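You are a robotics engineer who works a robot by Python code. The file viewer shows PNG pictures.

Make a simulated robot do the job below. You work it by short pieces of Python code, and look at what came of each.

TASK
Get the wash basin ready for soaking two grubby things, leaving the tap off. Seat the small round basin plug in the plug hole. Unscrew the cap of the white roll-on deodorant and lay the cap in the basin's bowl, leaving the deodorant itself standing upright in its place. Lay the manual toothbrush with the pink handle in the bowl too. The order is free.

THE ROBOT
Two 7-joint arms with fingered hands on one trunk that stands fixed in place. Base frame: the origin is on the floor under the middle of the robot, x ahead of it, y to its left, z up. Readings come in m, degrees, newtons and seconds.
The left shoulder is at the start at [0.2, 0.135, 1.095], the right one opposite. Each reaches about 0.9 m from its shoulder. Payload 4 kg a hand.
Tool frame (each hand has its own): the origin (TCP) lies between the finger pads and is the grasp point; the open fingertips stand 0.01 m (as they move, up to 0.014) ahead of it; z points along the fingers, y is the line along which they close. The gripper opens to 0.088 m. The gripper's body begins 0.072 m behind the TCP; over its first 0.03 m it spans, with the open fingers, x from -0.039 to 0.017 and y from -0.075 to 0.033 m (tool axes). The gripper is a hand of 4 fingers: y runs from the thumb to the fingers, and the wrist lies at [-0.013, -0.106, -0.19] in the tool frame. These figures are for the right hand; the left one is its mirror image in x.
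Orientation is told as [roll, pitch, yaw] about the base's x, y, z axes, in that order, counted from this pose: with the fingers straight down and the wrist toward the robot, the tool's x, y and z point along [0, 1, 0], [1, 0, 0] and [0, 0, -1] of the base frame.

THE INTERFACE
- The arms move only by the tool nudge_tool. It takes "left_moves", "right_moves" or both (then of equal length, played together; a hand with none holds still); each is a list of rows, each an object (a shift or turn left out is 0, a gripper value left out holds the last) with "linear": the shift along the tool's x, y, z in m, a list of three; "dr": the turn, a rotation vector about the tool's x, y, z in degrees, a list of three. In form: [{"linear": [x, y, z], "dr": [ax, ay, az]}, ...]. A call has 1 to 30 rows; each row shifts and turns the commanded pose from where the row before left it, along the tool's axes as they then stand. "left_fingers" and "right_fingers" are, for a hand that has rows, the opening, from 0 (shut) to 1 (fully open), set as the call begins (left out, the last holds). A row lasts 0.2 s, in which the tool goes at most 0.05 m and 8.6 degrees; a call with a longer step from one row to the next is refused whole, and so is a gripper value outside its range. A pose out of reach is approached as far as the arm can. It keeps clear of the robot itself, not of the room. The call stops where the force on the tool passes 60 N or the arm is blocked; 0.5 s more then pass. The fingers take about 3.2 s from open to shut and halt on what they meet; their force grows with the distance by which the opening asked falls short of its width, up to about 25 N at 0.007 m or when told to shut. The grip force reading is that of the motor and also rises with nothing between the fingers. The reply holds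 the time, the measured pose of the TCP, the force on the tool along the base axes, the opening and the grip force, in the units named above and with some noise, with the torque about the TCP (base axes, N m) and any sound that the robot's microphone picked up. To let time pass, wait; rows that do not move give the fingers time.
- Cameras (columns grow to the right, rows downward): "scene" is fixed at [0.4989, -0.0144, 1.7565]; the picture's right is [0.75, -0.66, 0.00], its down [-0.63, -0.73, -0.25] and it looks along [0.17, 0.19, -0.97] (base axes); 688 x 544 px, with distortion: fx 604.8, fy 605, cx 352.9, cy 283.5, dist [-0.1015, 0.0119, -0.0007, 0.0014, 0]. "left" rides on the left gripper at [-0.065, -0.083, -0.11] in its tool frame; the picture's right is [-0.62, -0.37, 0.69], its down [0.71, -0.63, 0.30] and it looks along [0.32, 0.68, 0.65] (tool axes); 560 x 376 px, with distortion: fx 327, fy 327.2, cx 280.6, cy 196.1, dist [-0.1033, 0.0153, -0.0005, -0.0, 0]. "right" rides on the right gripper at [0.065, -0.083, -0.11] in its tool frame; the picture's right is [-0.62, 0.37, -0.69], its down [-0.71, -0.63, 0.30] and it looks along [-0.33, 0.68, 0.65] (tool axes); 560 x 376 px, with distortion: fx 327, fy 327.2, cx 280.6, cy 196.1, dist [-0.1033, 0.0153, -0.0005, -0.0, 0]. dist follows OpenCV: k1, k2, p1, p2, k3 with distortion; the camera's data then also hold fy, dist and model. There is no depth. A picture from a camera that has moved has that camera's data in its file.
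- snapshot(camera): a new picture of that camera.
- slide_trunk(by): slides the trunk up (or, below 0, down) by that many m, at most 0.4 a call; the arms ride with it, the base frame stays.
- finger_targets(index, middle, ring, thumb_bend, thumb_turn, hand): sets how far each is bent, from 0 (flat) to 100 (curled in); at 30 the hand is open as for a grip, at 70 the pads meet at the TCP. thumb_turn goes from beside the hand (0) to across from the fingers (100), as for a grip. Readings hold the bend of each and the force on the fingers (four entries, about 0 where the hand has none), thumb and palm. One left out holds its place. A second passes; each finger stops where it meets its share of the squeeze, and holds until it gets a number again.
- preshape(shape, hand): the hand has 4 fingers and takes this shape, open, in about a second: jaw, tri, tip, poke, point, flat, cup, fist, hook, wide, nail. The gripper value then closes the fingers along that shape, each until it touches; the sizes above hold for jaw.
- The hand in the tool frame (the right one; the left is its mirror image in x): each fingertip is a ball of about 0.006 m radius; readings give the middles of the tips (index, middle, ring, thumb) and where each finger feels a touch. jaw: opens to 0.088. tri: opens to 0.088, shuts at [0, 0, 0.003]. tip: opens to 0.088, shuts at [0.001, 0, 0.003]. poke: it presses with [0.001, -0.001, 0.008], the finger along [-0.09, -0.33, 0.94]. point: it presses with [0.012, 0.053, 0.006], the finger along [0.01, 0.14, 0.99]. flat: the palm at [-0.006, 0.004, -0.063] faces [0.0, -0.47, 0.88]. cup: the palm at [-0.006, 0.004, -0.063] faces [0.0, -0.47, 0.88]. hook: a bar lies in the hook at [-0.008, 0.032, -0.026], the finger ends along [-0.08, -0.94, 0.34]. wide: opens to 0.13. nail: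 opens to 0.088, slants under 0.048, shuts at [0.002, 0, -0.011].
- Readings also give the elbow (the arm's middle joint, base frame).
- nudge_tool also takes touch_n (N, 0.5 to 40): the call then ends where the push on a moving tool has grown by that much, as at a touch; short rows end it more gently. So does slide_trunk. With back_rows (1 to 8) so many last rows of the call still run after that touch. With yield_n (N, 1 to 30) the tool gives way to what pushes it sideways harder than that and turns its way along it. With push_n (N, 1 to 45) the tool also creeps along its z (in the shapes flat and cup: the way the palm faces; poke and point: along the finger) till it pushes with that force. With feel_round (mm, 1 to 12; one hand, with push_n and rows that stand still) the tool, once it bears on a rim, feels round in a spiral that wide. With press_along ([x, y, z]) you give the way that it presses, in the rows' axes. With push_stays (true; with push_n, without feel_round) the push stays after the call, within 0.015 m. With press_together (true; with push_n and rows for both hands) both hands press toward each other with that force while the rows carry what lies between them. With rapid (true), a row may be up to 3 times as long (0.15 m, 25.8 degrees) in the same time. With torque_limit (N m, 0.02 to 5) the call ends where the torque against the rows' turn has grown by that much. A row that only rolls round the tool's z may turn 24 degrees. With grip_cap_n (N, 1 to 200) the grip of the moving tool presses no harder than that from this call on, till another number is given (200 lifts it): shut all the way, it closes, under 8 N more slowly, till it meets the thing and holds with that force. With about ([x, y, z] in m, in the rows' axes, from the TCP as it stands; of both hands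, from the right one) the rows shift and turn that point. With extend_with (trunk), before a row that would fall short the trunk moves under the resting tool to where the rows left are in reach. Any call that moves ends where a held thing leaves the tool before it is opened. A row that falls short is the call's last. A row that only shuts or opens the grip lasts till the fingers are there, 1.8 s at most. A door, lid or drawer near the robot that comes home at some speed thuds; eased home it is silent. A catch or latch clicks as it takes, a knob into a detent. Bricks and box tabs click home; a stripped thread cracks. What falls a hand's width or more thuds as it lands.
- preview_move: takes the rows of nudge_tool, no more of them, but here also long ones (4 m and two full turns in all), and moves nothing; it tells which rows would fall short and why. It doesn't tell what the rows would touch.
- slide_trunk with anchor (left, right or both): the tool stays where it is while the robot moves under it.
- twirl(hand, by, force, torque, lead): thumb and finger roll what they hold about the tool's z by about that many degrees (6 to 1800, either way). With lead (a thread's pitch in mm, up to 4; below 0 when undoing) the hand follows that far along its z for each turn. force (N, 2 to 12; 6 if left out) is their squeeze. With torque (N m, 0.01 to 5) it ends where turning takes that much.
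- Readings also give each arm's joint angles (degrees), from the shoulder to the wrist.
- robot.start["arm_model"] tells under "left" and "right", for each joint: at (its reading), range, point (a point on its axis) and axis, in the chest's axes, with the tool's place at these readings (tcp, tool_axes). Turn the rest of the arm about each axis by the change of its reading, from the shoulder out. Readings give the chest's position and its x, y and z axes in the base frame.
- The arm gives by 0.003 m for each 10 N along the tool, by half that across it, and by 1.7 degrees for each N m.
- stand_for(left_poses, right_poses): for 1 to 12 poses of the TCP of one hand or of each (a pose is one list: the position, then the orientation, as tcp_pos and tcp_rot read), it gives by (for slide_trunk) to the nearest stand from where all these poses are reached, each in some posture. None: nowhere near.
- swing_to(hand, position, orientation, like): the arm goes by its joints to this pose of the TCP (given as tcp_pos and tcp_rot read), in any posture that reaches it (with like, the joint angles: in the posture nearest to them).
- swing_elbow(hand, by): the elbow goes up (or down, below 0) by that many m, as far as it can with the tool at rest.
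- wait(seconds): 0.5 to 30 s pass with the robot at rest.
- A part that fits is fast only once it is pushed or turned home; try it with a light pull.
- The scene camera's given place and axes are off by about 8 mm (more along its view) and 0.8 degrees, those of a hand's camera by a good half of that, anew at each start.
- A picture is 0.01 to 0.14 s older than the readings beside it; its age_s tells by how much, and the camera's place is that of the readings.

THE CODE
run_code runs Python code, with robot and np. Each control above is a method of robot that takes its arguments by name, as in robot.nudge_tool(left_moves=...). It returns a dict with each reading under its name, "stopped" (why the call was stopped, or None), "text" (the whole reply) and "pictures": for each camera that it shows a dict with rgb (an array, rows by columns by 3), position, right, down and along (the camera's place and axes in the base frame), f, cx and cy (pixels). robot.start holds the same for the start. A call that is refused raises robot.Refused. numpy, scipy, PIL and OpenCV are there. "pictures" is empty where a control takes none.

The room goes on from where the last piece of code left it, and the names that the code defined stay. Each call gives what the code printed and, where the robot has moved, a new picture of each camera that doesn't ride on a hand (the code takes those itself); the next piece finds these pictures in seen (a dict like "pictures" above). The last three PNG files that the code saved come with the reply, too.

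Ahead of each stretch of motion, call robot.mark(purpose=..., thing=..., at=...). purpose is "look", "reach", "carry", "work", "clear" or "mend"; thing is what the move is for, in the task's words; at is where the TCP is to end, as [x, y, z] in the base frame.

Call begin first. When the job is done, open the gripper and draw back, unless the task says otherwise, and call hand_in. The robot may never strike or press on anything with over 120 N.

Request:
begin()

```text
The code runs in /workdir/runs/start0.
clock: 0.0
left_tcp_pos: [0.5538, 0.3524, 1.2031]
left_tcp_rot: [0.0, 0.1, -0.1]
left_contact_force: [0.3, 0.0, 0.6]
left_ft_torque: [-0.01, -0.01, 0.05]
left_width: 0.0876
left_grip_force: 0.0
left_shape: jaw
left_bend: [30.0, 30.0, 30.0, 30.0, 97.0]
left_finger forces: [0.0, 0.1, 0.0, 0.0, 0.0, 0.0]
left_fingertips: [[-0.0053, 0.0485, 0.0019], [0.0091, 0.05, 0.0032], [0.0231, 0.0498, 0.0001], [0.0005, -0.0511, 0.0018]]
left_joint angles: [37.7, -2.5, -5.1, 110.3, 32.9, 48.3, -59.9]
left_elbow: [0.2143, 0.1506, 1.4565]
right_tcp_pos: [0.6109, -0.1705, 1.146]
right_tcp_rot: [0.1, 0.0, 0.0]
right_contact_force: [0.2, 0.1, 0.7]
right_ft_torque: [-0.02, 0.02, 0.01]
right_width: 0.0878
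right_grip_force: 0.0
right_shape: jaw
right_bend: [30.0, 30.0, 30.0, 30.0, 97.0]
right_finger forces: [0.0, 0.0, 0.0, 0.0, 0.0, 0.0]
right_fingertips: [[0.0044, 0.0488, 0.0025], [-0.0084, 0.0499, 0.0028], [-0.0229, 0.0504, 0.0001], [-0.0008, -0.0508, 0.0008]]
right_joint angles: [9.7, -4.4, 0.8, 122.8, 12.6, 25.5, -18.5]
right_elbow: [0.2098, -0.1342, 1.4567]
trunk travel left (down, up): [-0.55, 0.22]
chest position: [0.2014, 0.0001, 1.0947]
chest axes: [[1.0, 0.0, -0.0011], [0.0, 1.0, -0.0001], [0.0011, 0.0001, 1.0]]
at 0 s; pictures: scene
```

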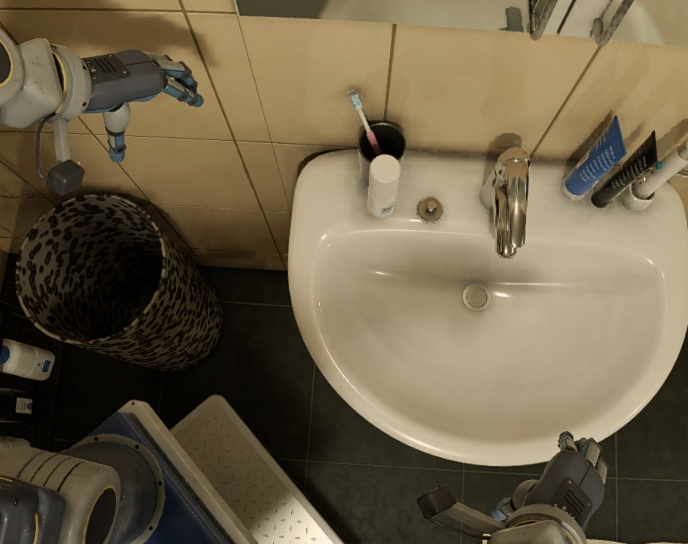

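```python
import numpy as np, cv2, json
from PIL import Image
print(robot.start.keys())
print(robot.start['text'])
print(robot.start['arm_model'])
def save(rgb,name,scale=1,crop=None):
    a=np.asarray(rgb).astype(np.uint8)
    if crop is not None:
        x0,y0,x1,y1=crop; a=a[y0:y1,x0:x1]
    if scale!=1: a=cv2.resize(a,None,fx=scale,fy=scale,interpolation=cv2.INTER_CUBIC)
    Image.fromarray(a).save(name)
S0=robot.snapshot(camera='scene')
print(S0.keys())
ps=S0['pictures']['scene']
print({k:v for k,v in ps.items() if k!='rgb'})
L0=robot.snapshot(camera='left')['pictures']['left']
R0=robot.snapshot(camera='right')['pictures']['right']
for p in (L0,R0): print({k:v for k,v in p.items() if k!='rgb'})
save(ps['rgb'],'s.png',2)
save(L0['rgb'],'l.png',2)
save(R0['rgb'],'r.png',2)
```

```text
dict_keys(['stopped', 'text', 'clock', 'left_tcp_pos', 'left_tcp_rot', 'left_contact_force', 'left_ft_torque', 'left_width', 'left_grip_force', 'left_shape', 'left_bend', 'left_finger forces', 'left_fingertips', 'left_joint angles', 'left_elbow', 'right_tcp_pos', 'right_tcp_rot', 'right_contact_force', 'right_ft_torque', 'right_width', 'right_grip_force', 'right_shape', 'right_bend', 'right_finger forces', 'right_fingertips', 'right_joint angles', 'right_elbow', 'trunk travel left (down, up)', 'chest position', 'chest axes', 'pictures', 'arm_model'])
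clock: 0.0
left_tcp_pos: [0.5538, 0.3524, 1.2031]
left_tcp_rot: [0.0, 0.1, -0.1]
left_contact_force: [0.3, 0.0, 0.6]
left_ft_torque: [-0.01, -0.01, 0.05]
left_width: 0.0876
left_grip_force: 0.0
left_shape: jaw
left_bend: [30.0, 30.0, 30.0, 30.0, 97.0]
left_finger forces: [0.0, 0.1, 0.0, 0.0, 0.0, 0.0]
left_fingertips: [[-0.0053, 0.0485, 0.0019], [0.0091, 0.05, 0.0032], [0.0231, 0.0498, 0.0001], [0.0005, -0.0511, 0.0018]]
left_joint angles: [37.7, -2.5, -5.1, 110.3, 32.9, 48.3, -59.9]
left_elbow: [0.2143, 0.1506, 1.4565]
right_tcp_pos: [0.6109, -0.1705, 1.146]
right_tcp_rot: [0.1, 0.0, 0.0]
right_contact_force: [0.2, 0.1, 0.7]
right_ft_torque: [-0.02, 0.02, 0.01]
right_width: 0.0878
right_grip_force: 0.0
right_shape: jaw
right_bend: [30.0, 30.0, 30.0, 30.0, 97.0]
right_finger forces: [0.0, 0.0, 0.0, 0.0, 0.0, 0.0]
right_fingertips: [[0.0044, 0.0488, 0.0025], [-0.0084, 0.0499, 0.0028], [-0.0229, 0.0504, 0.0001], [-0.0008, -0.0508, 0.0008]]
right_joint angles: [9.7, -4.4, 0.8, 122.8, 12.6, 25.5, -18.5]
right_elbow: [0.2098, -0.1342, 1.4567]
trunk travel left (down, up): [-0.55, 0.22]
chest position: [0.2014, 0.0001, 1.0947]
chest axes: [[1.0, 0.0, -0.0011], [0.0, 1.0, -0.0001], [0.0011, 0.0001, 1.0]]
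{'left': {'at': [37.7, -2.49, -5.11, 110.28, 32.92, 48.31, -59.9], 'range': [[-124.0, 124.0], [-84.0, 118.0], [-147.0, 147.0], [2.0, 147.0], [-164.0, 164.0], [-115.0, 115.0], [-172.0, 172.0]], 'point': [[-0.0011, 0.1349, -0.1495], [-0.0012, 0.1349, 0.0005], [-0.0051, 0.132, 0.1085], [0.0131, 0.1504, 0.3622], [0.0928, 0.2242, 0.3663], [0.2449, 0.3647, 0.3], [0.2871, 0.3647, 0.2442]], 'axis': [[-0.0011, -0.0001, 1.0], [-0.6116, 0.7912, -0.0006], [0.0356, 0.0267, -0.999], [-0.6795, 0.7337, -0.0046], [-0.6997, -0.6462, 0.3048], [-0.6903, 0.5016, -0.5214], [-0.6028, -0.0002, 0.7979]], 'slides': [False, False, False, False, False, False, False], 'tcp': [0.351, 0.3521, 0.1104], 'tool_axes': [[0.0, 1.0, 0.0002], [1.0, 0.0, 0.0012], [0.0012, 0.0002, -1.0]]}, 'right': {'at': [9.69, -4.37, 0.76, 122.78, 12.56, 25.46, -18.5], 'range': [[-124.0, 124.0], [-84.0, 118.0], [-147.0, 147.0], [2.0, 147.0], [-164.0, 164.0], [-115.0, 115.0], [-172.0, 172.0]], 'point': [[-0.0011, -0.1351, -0.1495], [-0.0012, -0.1351, 0.0005], [-0.0095, -0.1337, 0.1083], [0.0077, -0.1363, 0.3627], [0.114, -0.153, 0.3467], [0.3029, -0.1827, 0.2435], [0.3451, -0.1827, 0.1876]], 'axis': [[0.0011, 0.0001, -1.0], [0.1682, 0.9857, 0.0003], [-0.0763, 0.0127, 0.997], [0.1551, 0.9879, -0.0007], [0.8694, -0.1368, -0.4749], [0.2535, 0.9484, 0.1907], [0.6026, -0.0005, -0.7981]], 'slides': [False, False, False, False, False, False, False], 'tcp': [0.409, -0.1702, 0.0538], 'tool_axes': [[0.0003, 1.0, -0.0004], [1.0, -0.0003, 0.0009], [0.0009, -0.0004, -1.0]]}}
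dict_keys(['stopped', 'text', 'taken', 'pictures'])
{'position': array([ 0.4989, -0.0144,  1.7565]), 'right': array([ 0.7549, -0.6558,  0.    ]), 'down': array([-0.6347, -0.7306, -0.2517]), 'along': array([ 0.1651,  0.19  , -0.9678]), 'f': 604.8, 'cx': 352.9, 'cy': 283.5, 'fy': 605.0, 'dist': array([-0.1015,  0.0119, -0.0007,  0.0014,  0.    ]), 'model': 'radial', 'age_s': 0.03}
{'position': array([0.4704, 0.2877, 1.3128]), 'right': array([-0.3686, -0.6201, -0.6925]), 'down': array([-0.6313,  0.7139, -0.3033]), 'along': array([ 0.6824,  0.3254, -0.6546]), 'f': 327.0, 'cx': 280.6, 'cy': 196.1, 'fy': 327.2, 'dist': array([-0.1033,  0.0153, -0.0005, -0.    ,  0.    ]), 'model': 'radial', 'age_s': 0.024}
{'position': array([ 0.5285, -0.1052,  1.2564]), 'right': array([ 0.3683, -0.6208,  0.692 ]), 'down': array([-0.6327, -0.7128, -0.3027]), 'along': array([ 0.6813, -0.3263, -0.6553]), 'f': 327.0, 'cx': 280.6, 'cy': 196.1, 'fy': 327.2, 'dist': array([-0.1033,  0.0153, -0.0005, -0.    ,  0.    ]), 'model': 'radial', 'age_s': 0.037}
at 0 s; pictures: s.png, l.png, r.png
```

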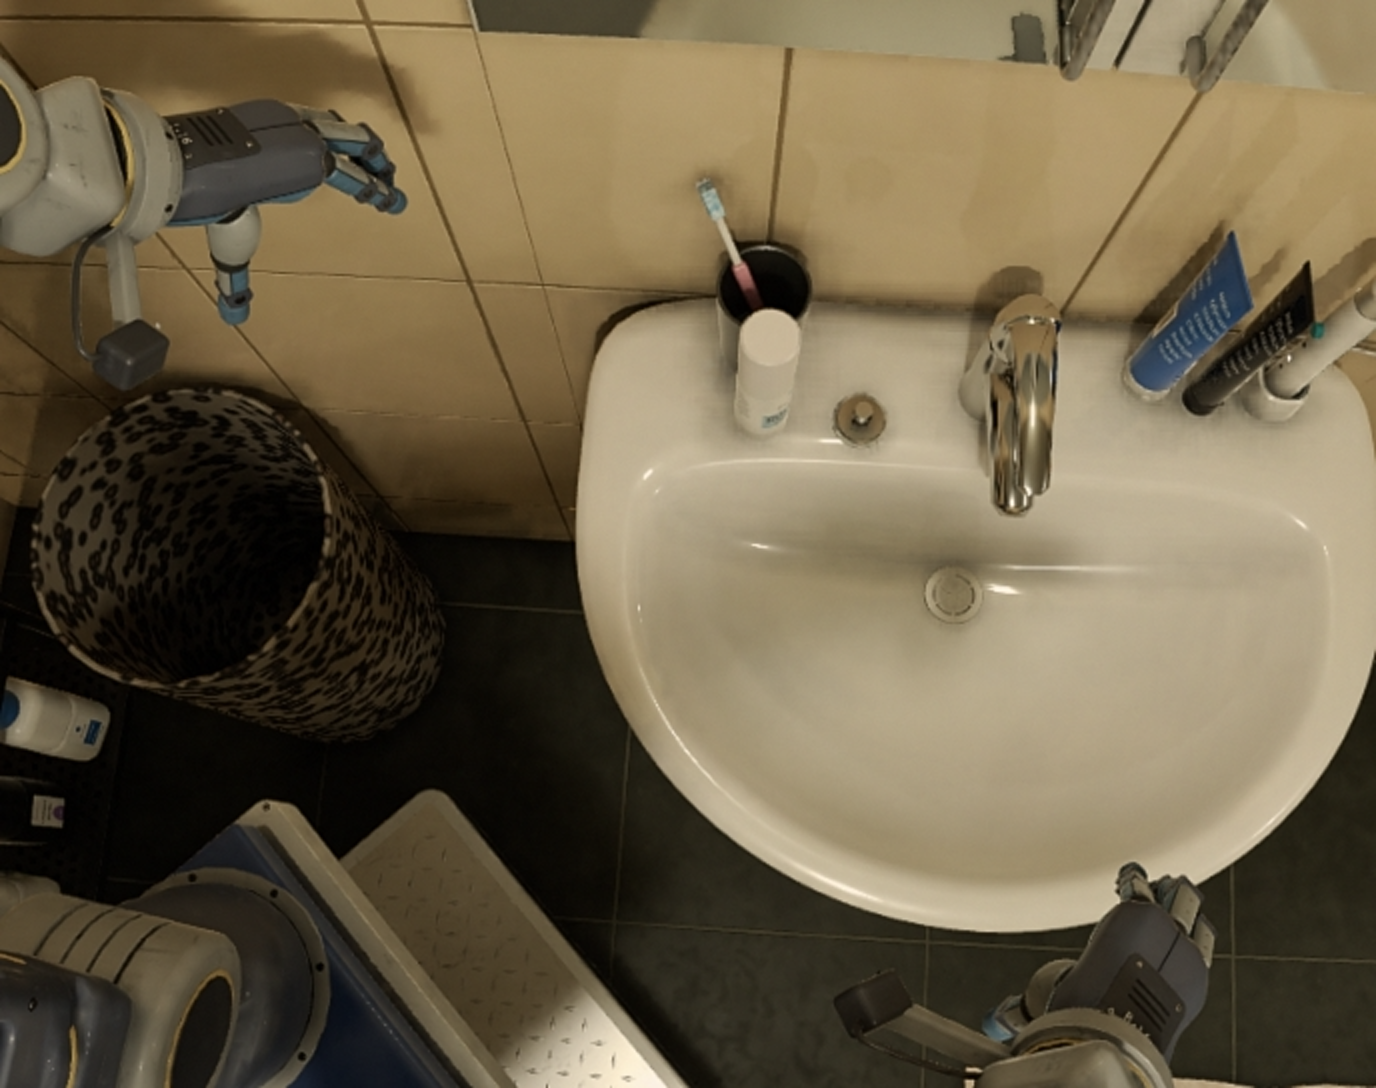

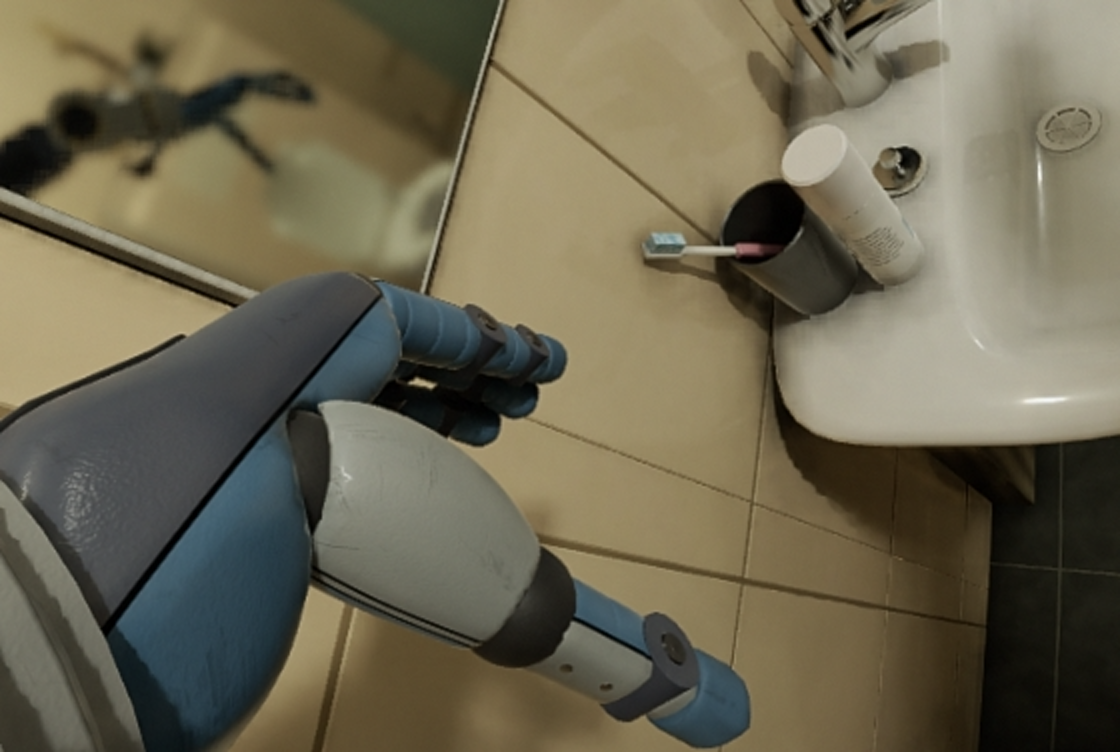

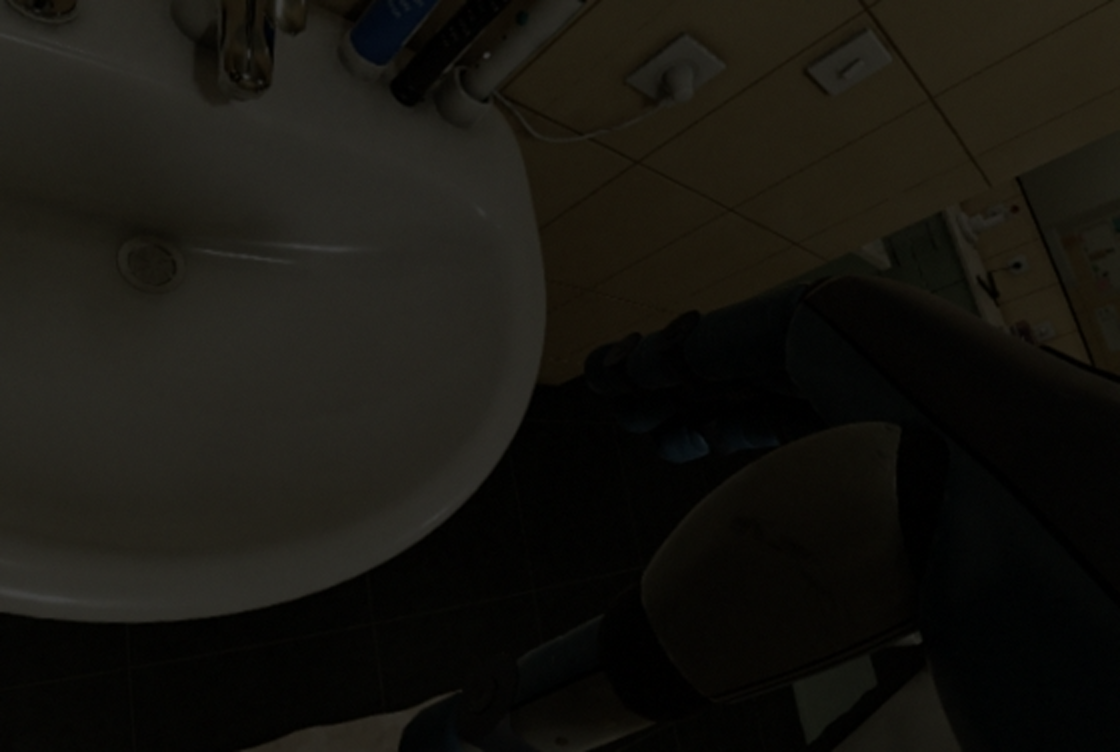

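```python
def snap(cam,n=1):
    ps=[robot.snapshot(camera=cam)['pictures'][cam] for _ in range(n)]
    p=dict(ps[-1]); p['rgb']=np.mean([np.asarray(q['rgb'],float) for q in ps],0)
    for k in ('position','right','down','along'):
        p[k]=np.mean([q[k] for q in ps],0)
    return p
def Kof(p): return np.array([[p['f'],0,p['cx']],[0,p['fy'],p['cy']],[0,0,1.]])
def Rof(p):
    M=np.array([p['right'],p['down'],p['along']]).T
    u,s,vt=np.linalg.svd(M); return u@vt
def ray(p,uv):
    n=cv2.undistortPointsIter(np.array([[uv]],float),Kof(p),np.array(p['dist'],float),None,None,(3,50,1e-9))[0,0]
    d=Rof(p)@np.array([n[0],n[1],1.]); return np.array(p['position'],float),d/np.linalg.norm(d)
def proj(p,X):
    X=np.atleast_2d(np.array(X,float)); c=(X-p['position'])@Rof(p)
    uv,_=cv2.projectPoints(c,np.zeros(3),np.zeros(3),Kof(p),np.array(p['dist'],float)); return uv[:,0].squeeze()
def atz(p,uv,z):
    o,d=ray(p,uv); return o+d*(z-o[2])/d[2]
def tri(*obs):
    A=np.zeros((3,3));b=np.zeros(3);rs=[]
    for p,uv in obs:
        o,d=ray(p,uv);M=np.eye(3)-np.outer(d,d);A+=M;b+=M@o;rs.append((o,M))
    X=np.linalg.solve(A,b); return X.round(4),[round(float(np.linalg.norm(M@(X-o))),4) for o,M in rs]
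def zoom(p,name,crop,scale,gain=1.0,gamma=1.0,marks=(),step=10):
    a=np.clip(np.asarray(p['rgb'],float)*gain/255,0,1)**gamma*255
    x0,y0,x1,y1=crop
    a=cv2.resize(a[y0:y1,x0:x1].astype(np.float32),None,fx=scale,fy=scale,interpolation=cv2.INTER_CUBIC)
    a=np.ascontiguousarray(np.clip(a,0,255).astype(np.uint8))
    for x in range((x0//step+1)*step,x1,step):
        X=int((x-x0+.5)*scale); cv2.line(a,(X,0),(X,8),(255,255,0),1)
        if x%(2*step)==0: cv2.putText(a,str(x),(X-12,22),0,.4,(255,255,0),1)
    for y in range((y0//step+1)*step,y1,step):
        Y=int((y-y0+.5)*scale); cv2.line(a,(0,Y),(8,Y),(255,255,0),1)
        if y%(2*step)==0: cv2.putText(a,str(y),(10,Y+4),0,.4,(255,255,0),1)
    for m in marks:
        cv2.circle(a,(int((m[0]-x0+.5)*scale),int((m[1]-y0+.5)*scale)),2,(0,255,0),-1)
    Image.fromarray(a).save(name)
S0=snap('scene',8);L0=snap('left',8);R0=snap('right',12)
zoom(S0,'s.png',(330,75,470,235),7)
zoom(L0,'l.png',(310,30,560,180),5)
zoom(R0,'r.png',(0,0,280,190),4,gain=3.5)
```

```text
at 0 s; pictures: s.png, l.png, r.png
```

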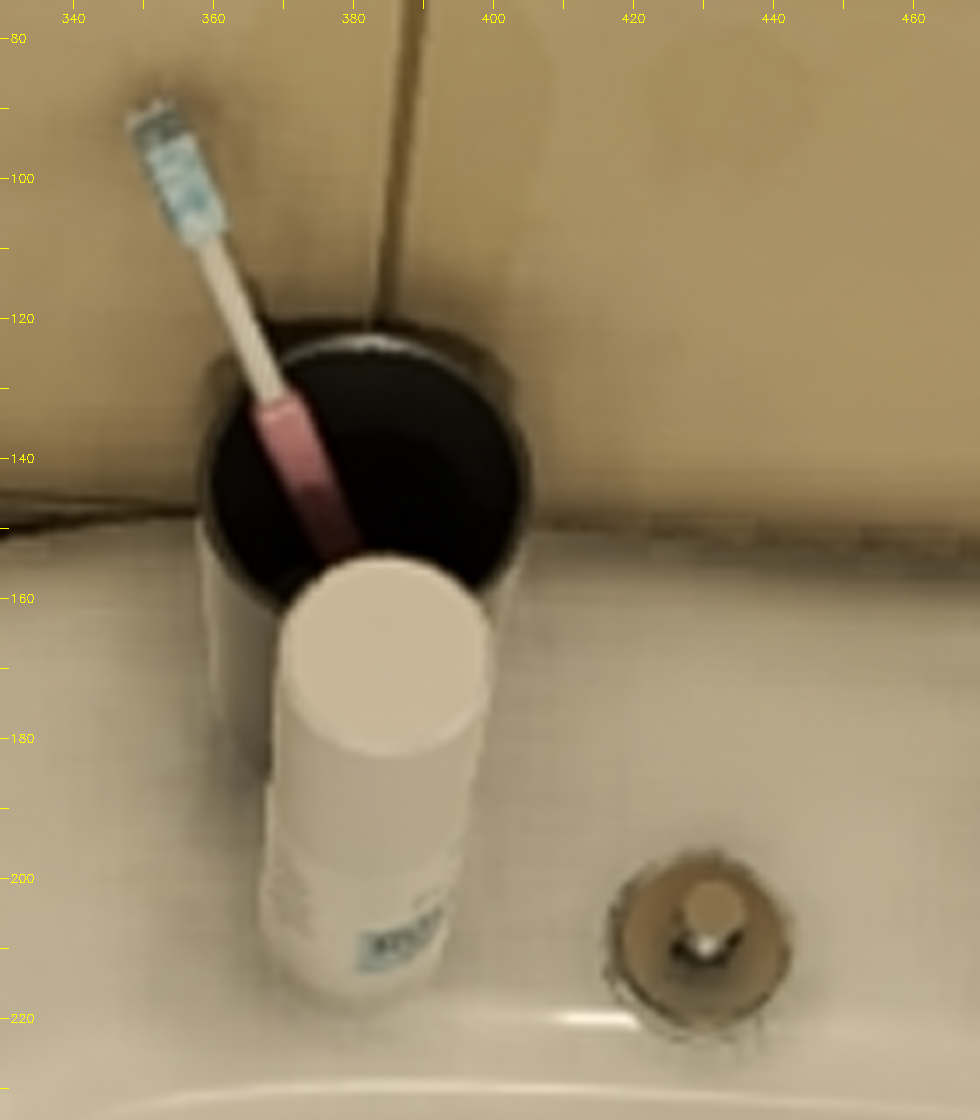

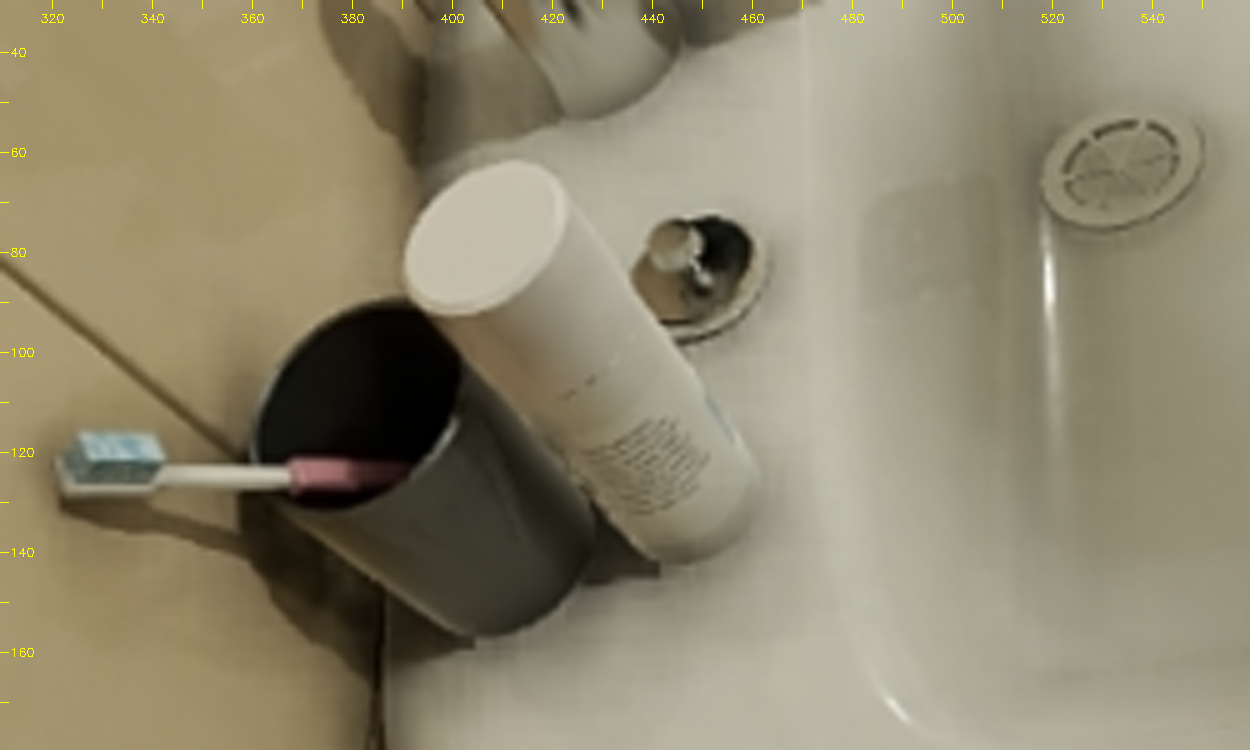

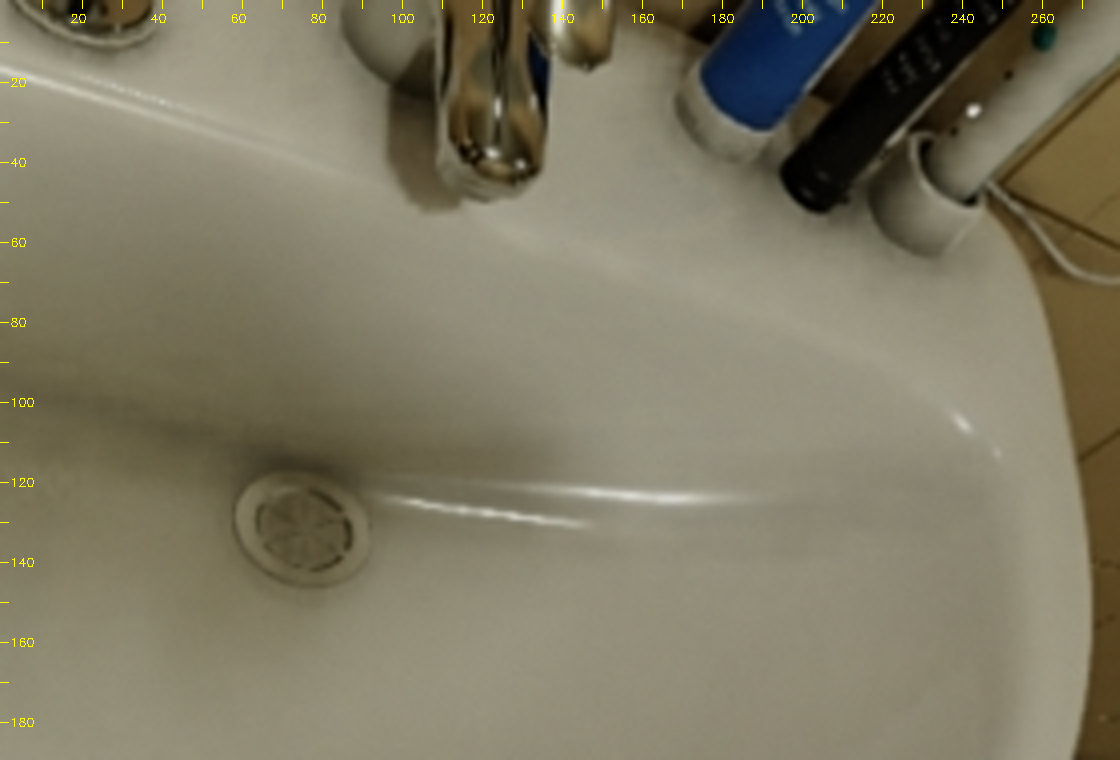

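```python
zoom(S0,'s.png',(440,130,580,330),5)
print('drain',tri((S0,(476,297)),(L0,(534,63.5)),(R0,(75,131.5))))
print('drain SL',tri((S0,(476,297)),(L0,(534,63.5))),'LR',tri((L0,(534,63.5)),(R0,(75,131.5))))
print('captop',tri((S0,(384.6,168.2)),(L0,(406.8,76.8))))
print('knob',tri((S0,(431.6,204.5)),(L0,(444,78.8))))
print('plugdisc',tri((S0,(430,209)),(L0,(448,84.5))))
print('pink top',tri((S0,(368.7,131.5)),(L0,(367.5,124.7))))
print('head end',tri((S0,(351,90)),(L0,(322,124))))
print('head base',tri((S0,(358.7,109)),(L0,(342,124.7))))
print('cup rim',tri((S0,(381.7,144)),(L0,(381.5,111))))
zoom(L0,'l.png',(340,0,560,130),5)
```

```text
drain (array([0.8197, 0.0181, 0.7225]), [0.01, 0.0043, 0.0062])
drain SL (array([0.8123, 0.0245, 0.7406]), [0.0053, 0.0053]) LR (array([0.8201, 0.0126, 0.7188]), [0.0003, 0.0003])
captop (array([0.7591, 0.2207, 1.0128]), [0.0045, 0.0045])
knob (array([0.8152, 0.1672, 0.8913]), [0.0054, 0.0054])
plugdisc (array([0.8142, 0.1669, 0.8758]), [0.0051, 0.0051])
pink top (array([0.7957, 0.2919, 0.9699]), [0.0052, 0.0052])
head end (array([0.7949, 0.3286, 1.0347]), [0.0055, 0.0055])
head base (array([0.795 , 0.3131, 1.0065]), [0.0047, 0.0047])
cup rim (array([0.7976, 0.266 , 0.9656]), [0.0056, 0.0056])
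at 0 s; pictures: s.png, l.png
```

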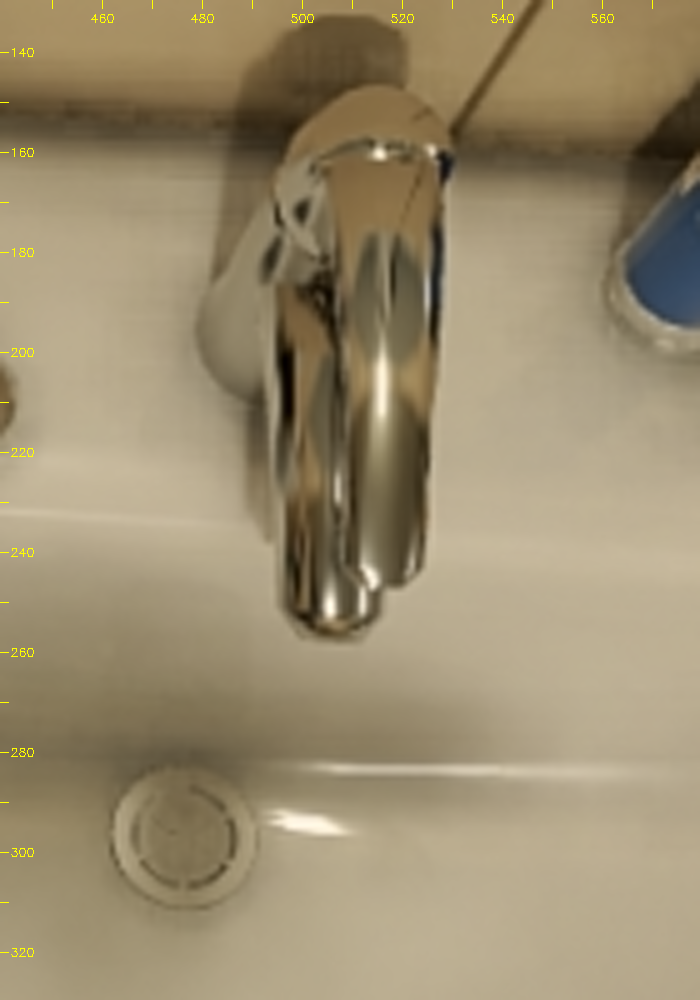

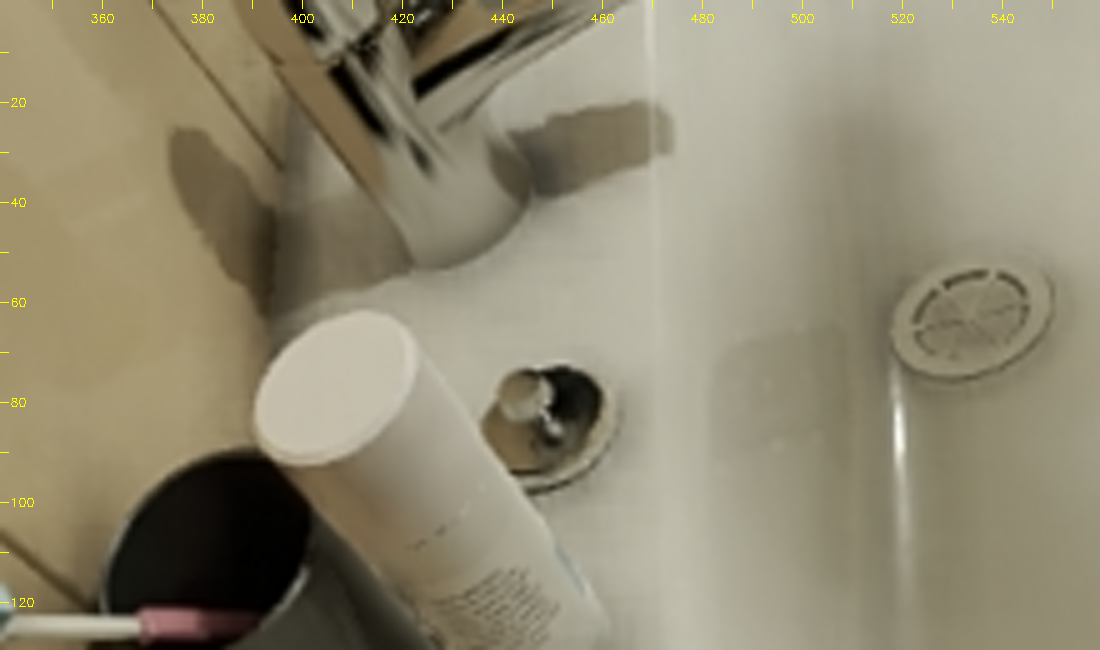

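```python
from scipy.spatial.transform import Rotation as Rot
RB=np.array([[0,1,0],[1,0,0],[0,0,-1.]]).T
def rpy2R(r): return Rot.from_euler('xyz',r,degrees=True).as_matrix()@RB
def R2rpy(R): return Rot.from_matrix(R@RB.T).as_euler('xyz',degrees=True)
def pose(st,h): return np.array(st[h+'_tcp_pos'],float),rpy2R(st[h+'_tcp_rot'])
def tips(st,h):
    p,R=pose(st,h); return p+np.array(st[h+'_fingertips'])@R.T
st=robot.start
tl=tips(st,'left');tr=tips(st,'right')
print(proj(S0,tl),proj(S0,tr),proj(L0,tl),proj(R0,tr),sep='\n')
zoom(S0,'a.png',(90,50,220,180),6,gain=1.3,marks=proj(S0,tl))
zoom(S0,'b.png',(480,414,610,544),6,gain=1.6,marks=proj(S0,tr))
a=np.hstack([np.array(Image.open('a.png')),np.array(Image.open('b.png'))]);Image.fromarray(a).save('s.png')
zoom(L0,'l.png',(190,130,400,376),4,gain=1.3,marks=proj(L0,tl))
zoom(R0,'r.png',(170,130,400,376),4,gain=5,marks=proj(R0,tr))
```

```text
[[201.225437   102.06302025]
 [194.65227811  92.99980555]
 [186.08533408  82.94430839]
 [120.99840515 155.57978837]]
[[574.43847479 446.88811277]
 [583.97090748 455.83635352]
 [595.43347799 466.61288051]
 [507.2144772  520.88772007]]
[[266.16727252 183.46701586]
 [251.82992946 200.71189323]
 [233.89380422 216.26501925]
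 [348.09560332 359.71111782]]
[[294.87688252 186.42151938]
 [308.57911002 201.4865262 ]
 [326.83098002 217.06696741]
 [214.31380401 362.09284839]]
at 0 s; pictures: s.png, l.png, r.png
```

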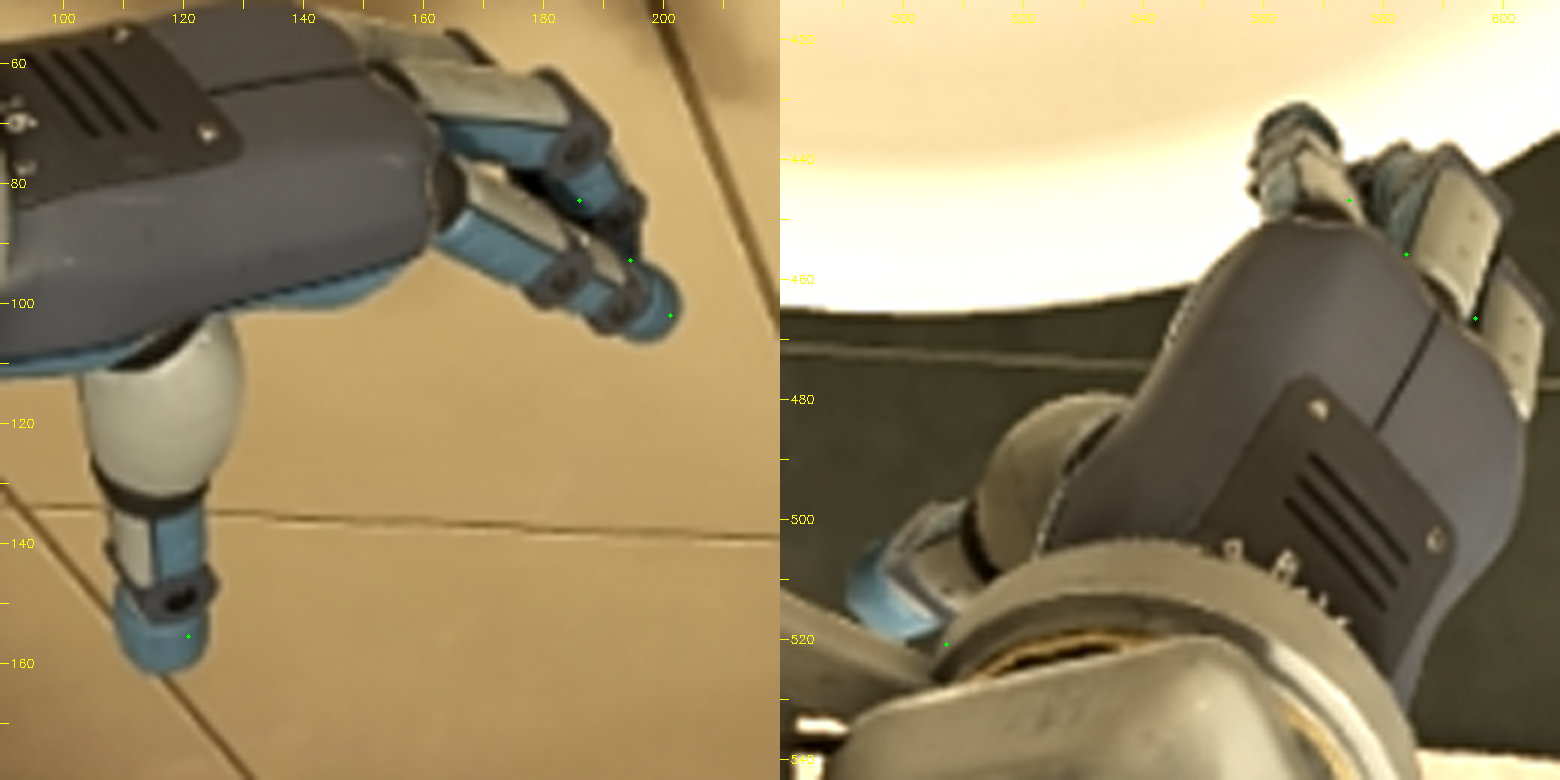

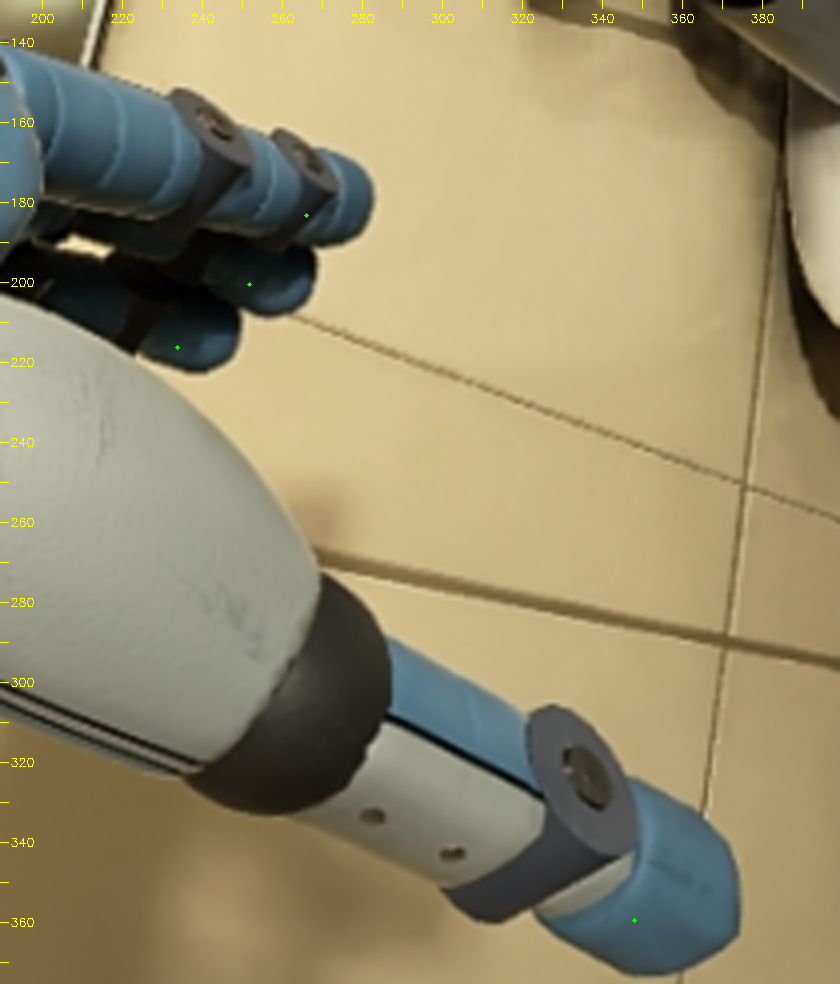

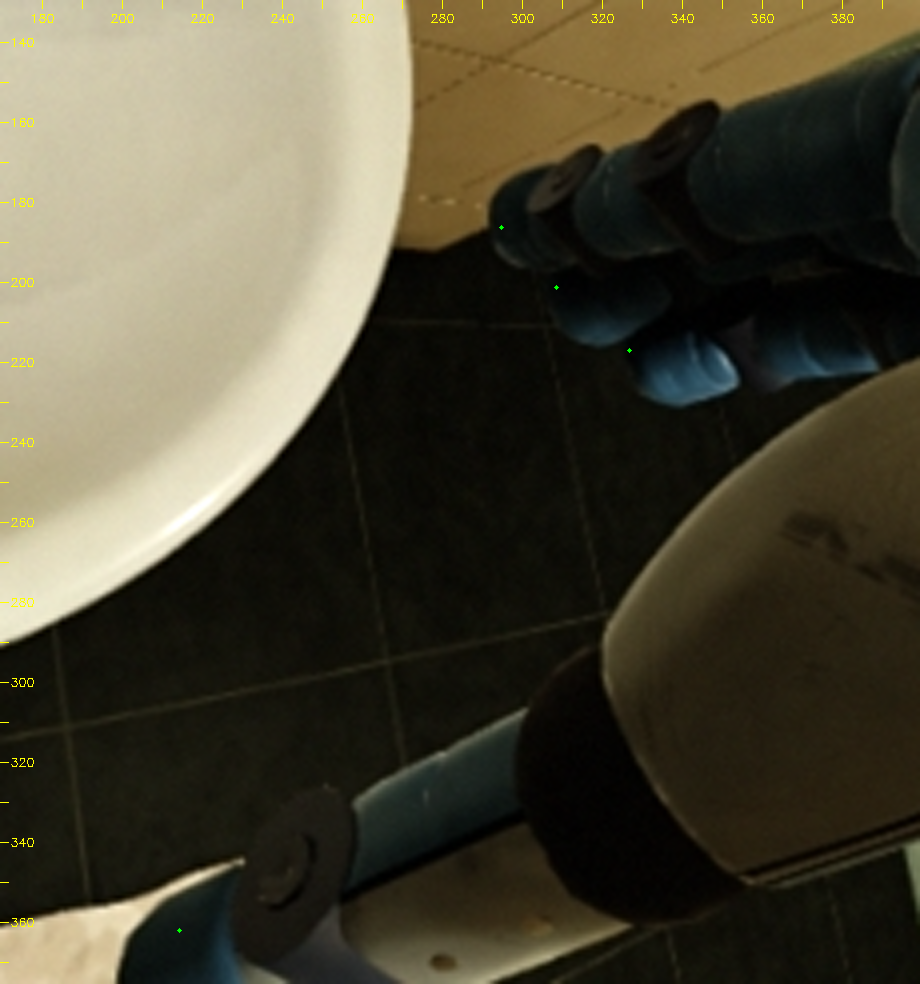

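```python
zoom(S0,'s.png',(100,100,400,544),3,gain=1.5,gamma=.6)
zoom(L0,'l.png',(330,170,560,376),5,gain=1.3,gamma=.6)
zoom(R0,'r.png',(0,150,380,376),3,gain=6,gamma=.6)
```

```text
at 0 s; pictures: s.png, l.png, r.png
```

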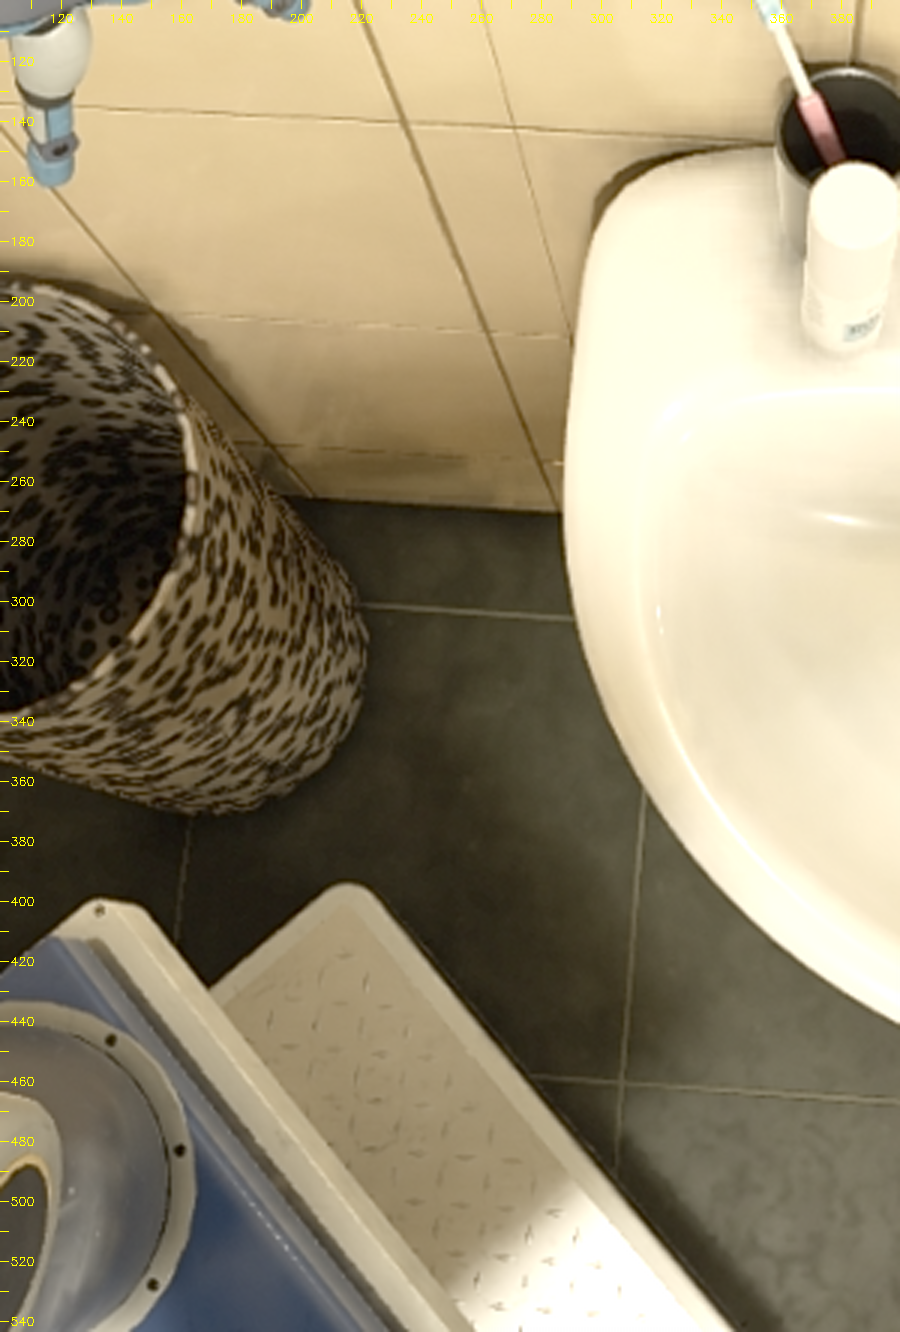

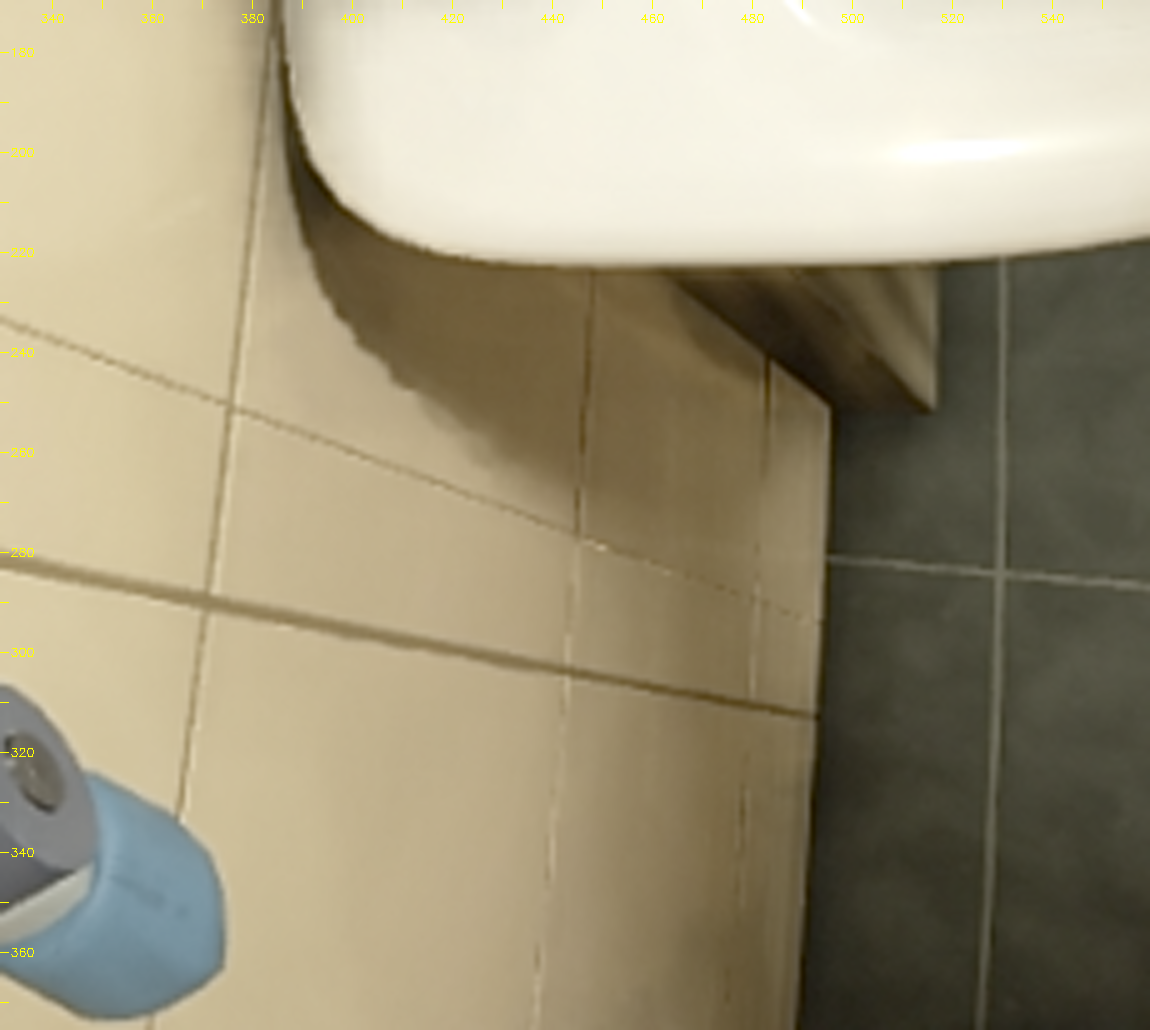

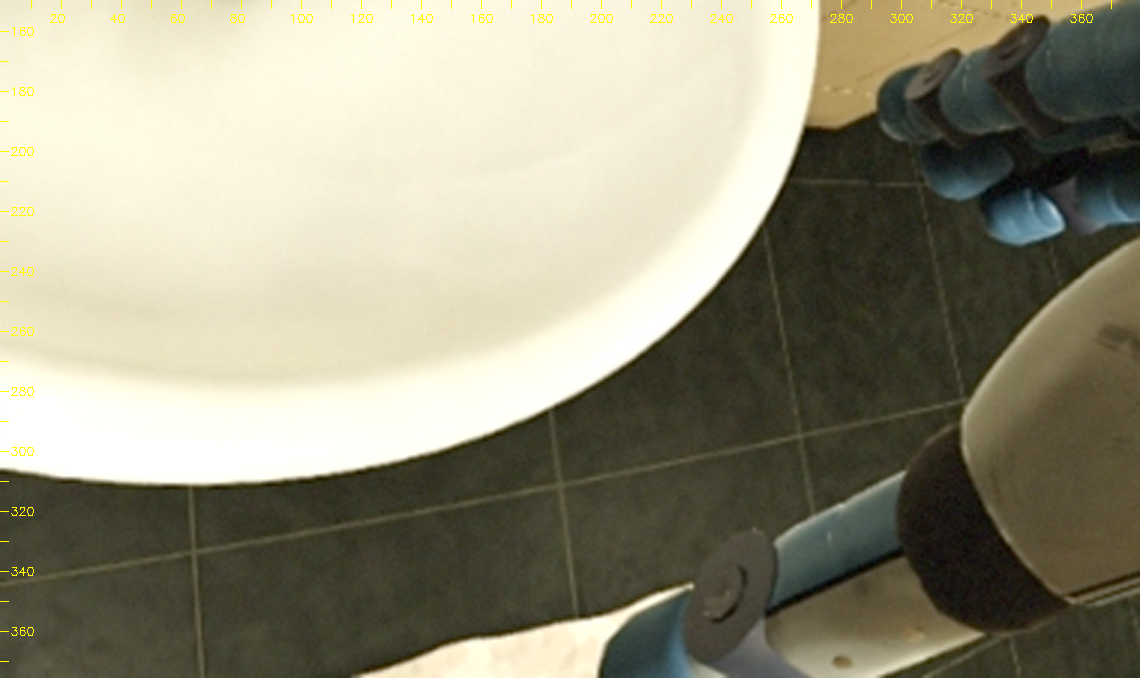

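```python
for uv in [(307,460.3),(464,469.8),(616.5,478.3)]: print(atz(S0,uv,0))
for uv in [(64.7,333),(186.3,311),(266.7,294.7)]: print(atz(R0,uv,0))
print(atz(L0,(529.5,284.2),0))
zoom(S0,'s.png',(420,430,688,544),5,gain=1.5,gamma=.6)
zoom(S0,'l.png',(540,100,688,230),7,gain=1.2)
zoom(R0,'r.png',(150,0,330,100),7,gain=4)
```

```text
[0.36359799 0.02716796 0.        ]
[ 0.67912163 -0.28295061  0.        ]
[ 0.98853783 -0.59392723  0.        ]
[ 0.66367531 -0.3085673   0.        ]
[ 9.76793863e-01 -6.23393566e-01 -2.22044605e-16]
[ 1.2928978  -0.94044149  0.        ]
[0.66901231 0.31275652 0.        ]
at 0 s; pictures: s.png, l.png, r.png
```

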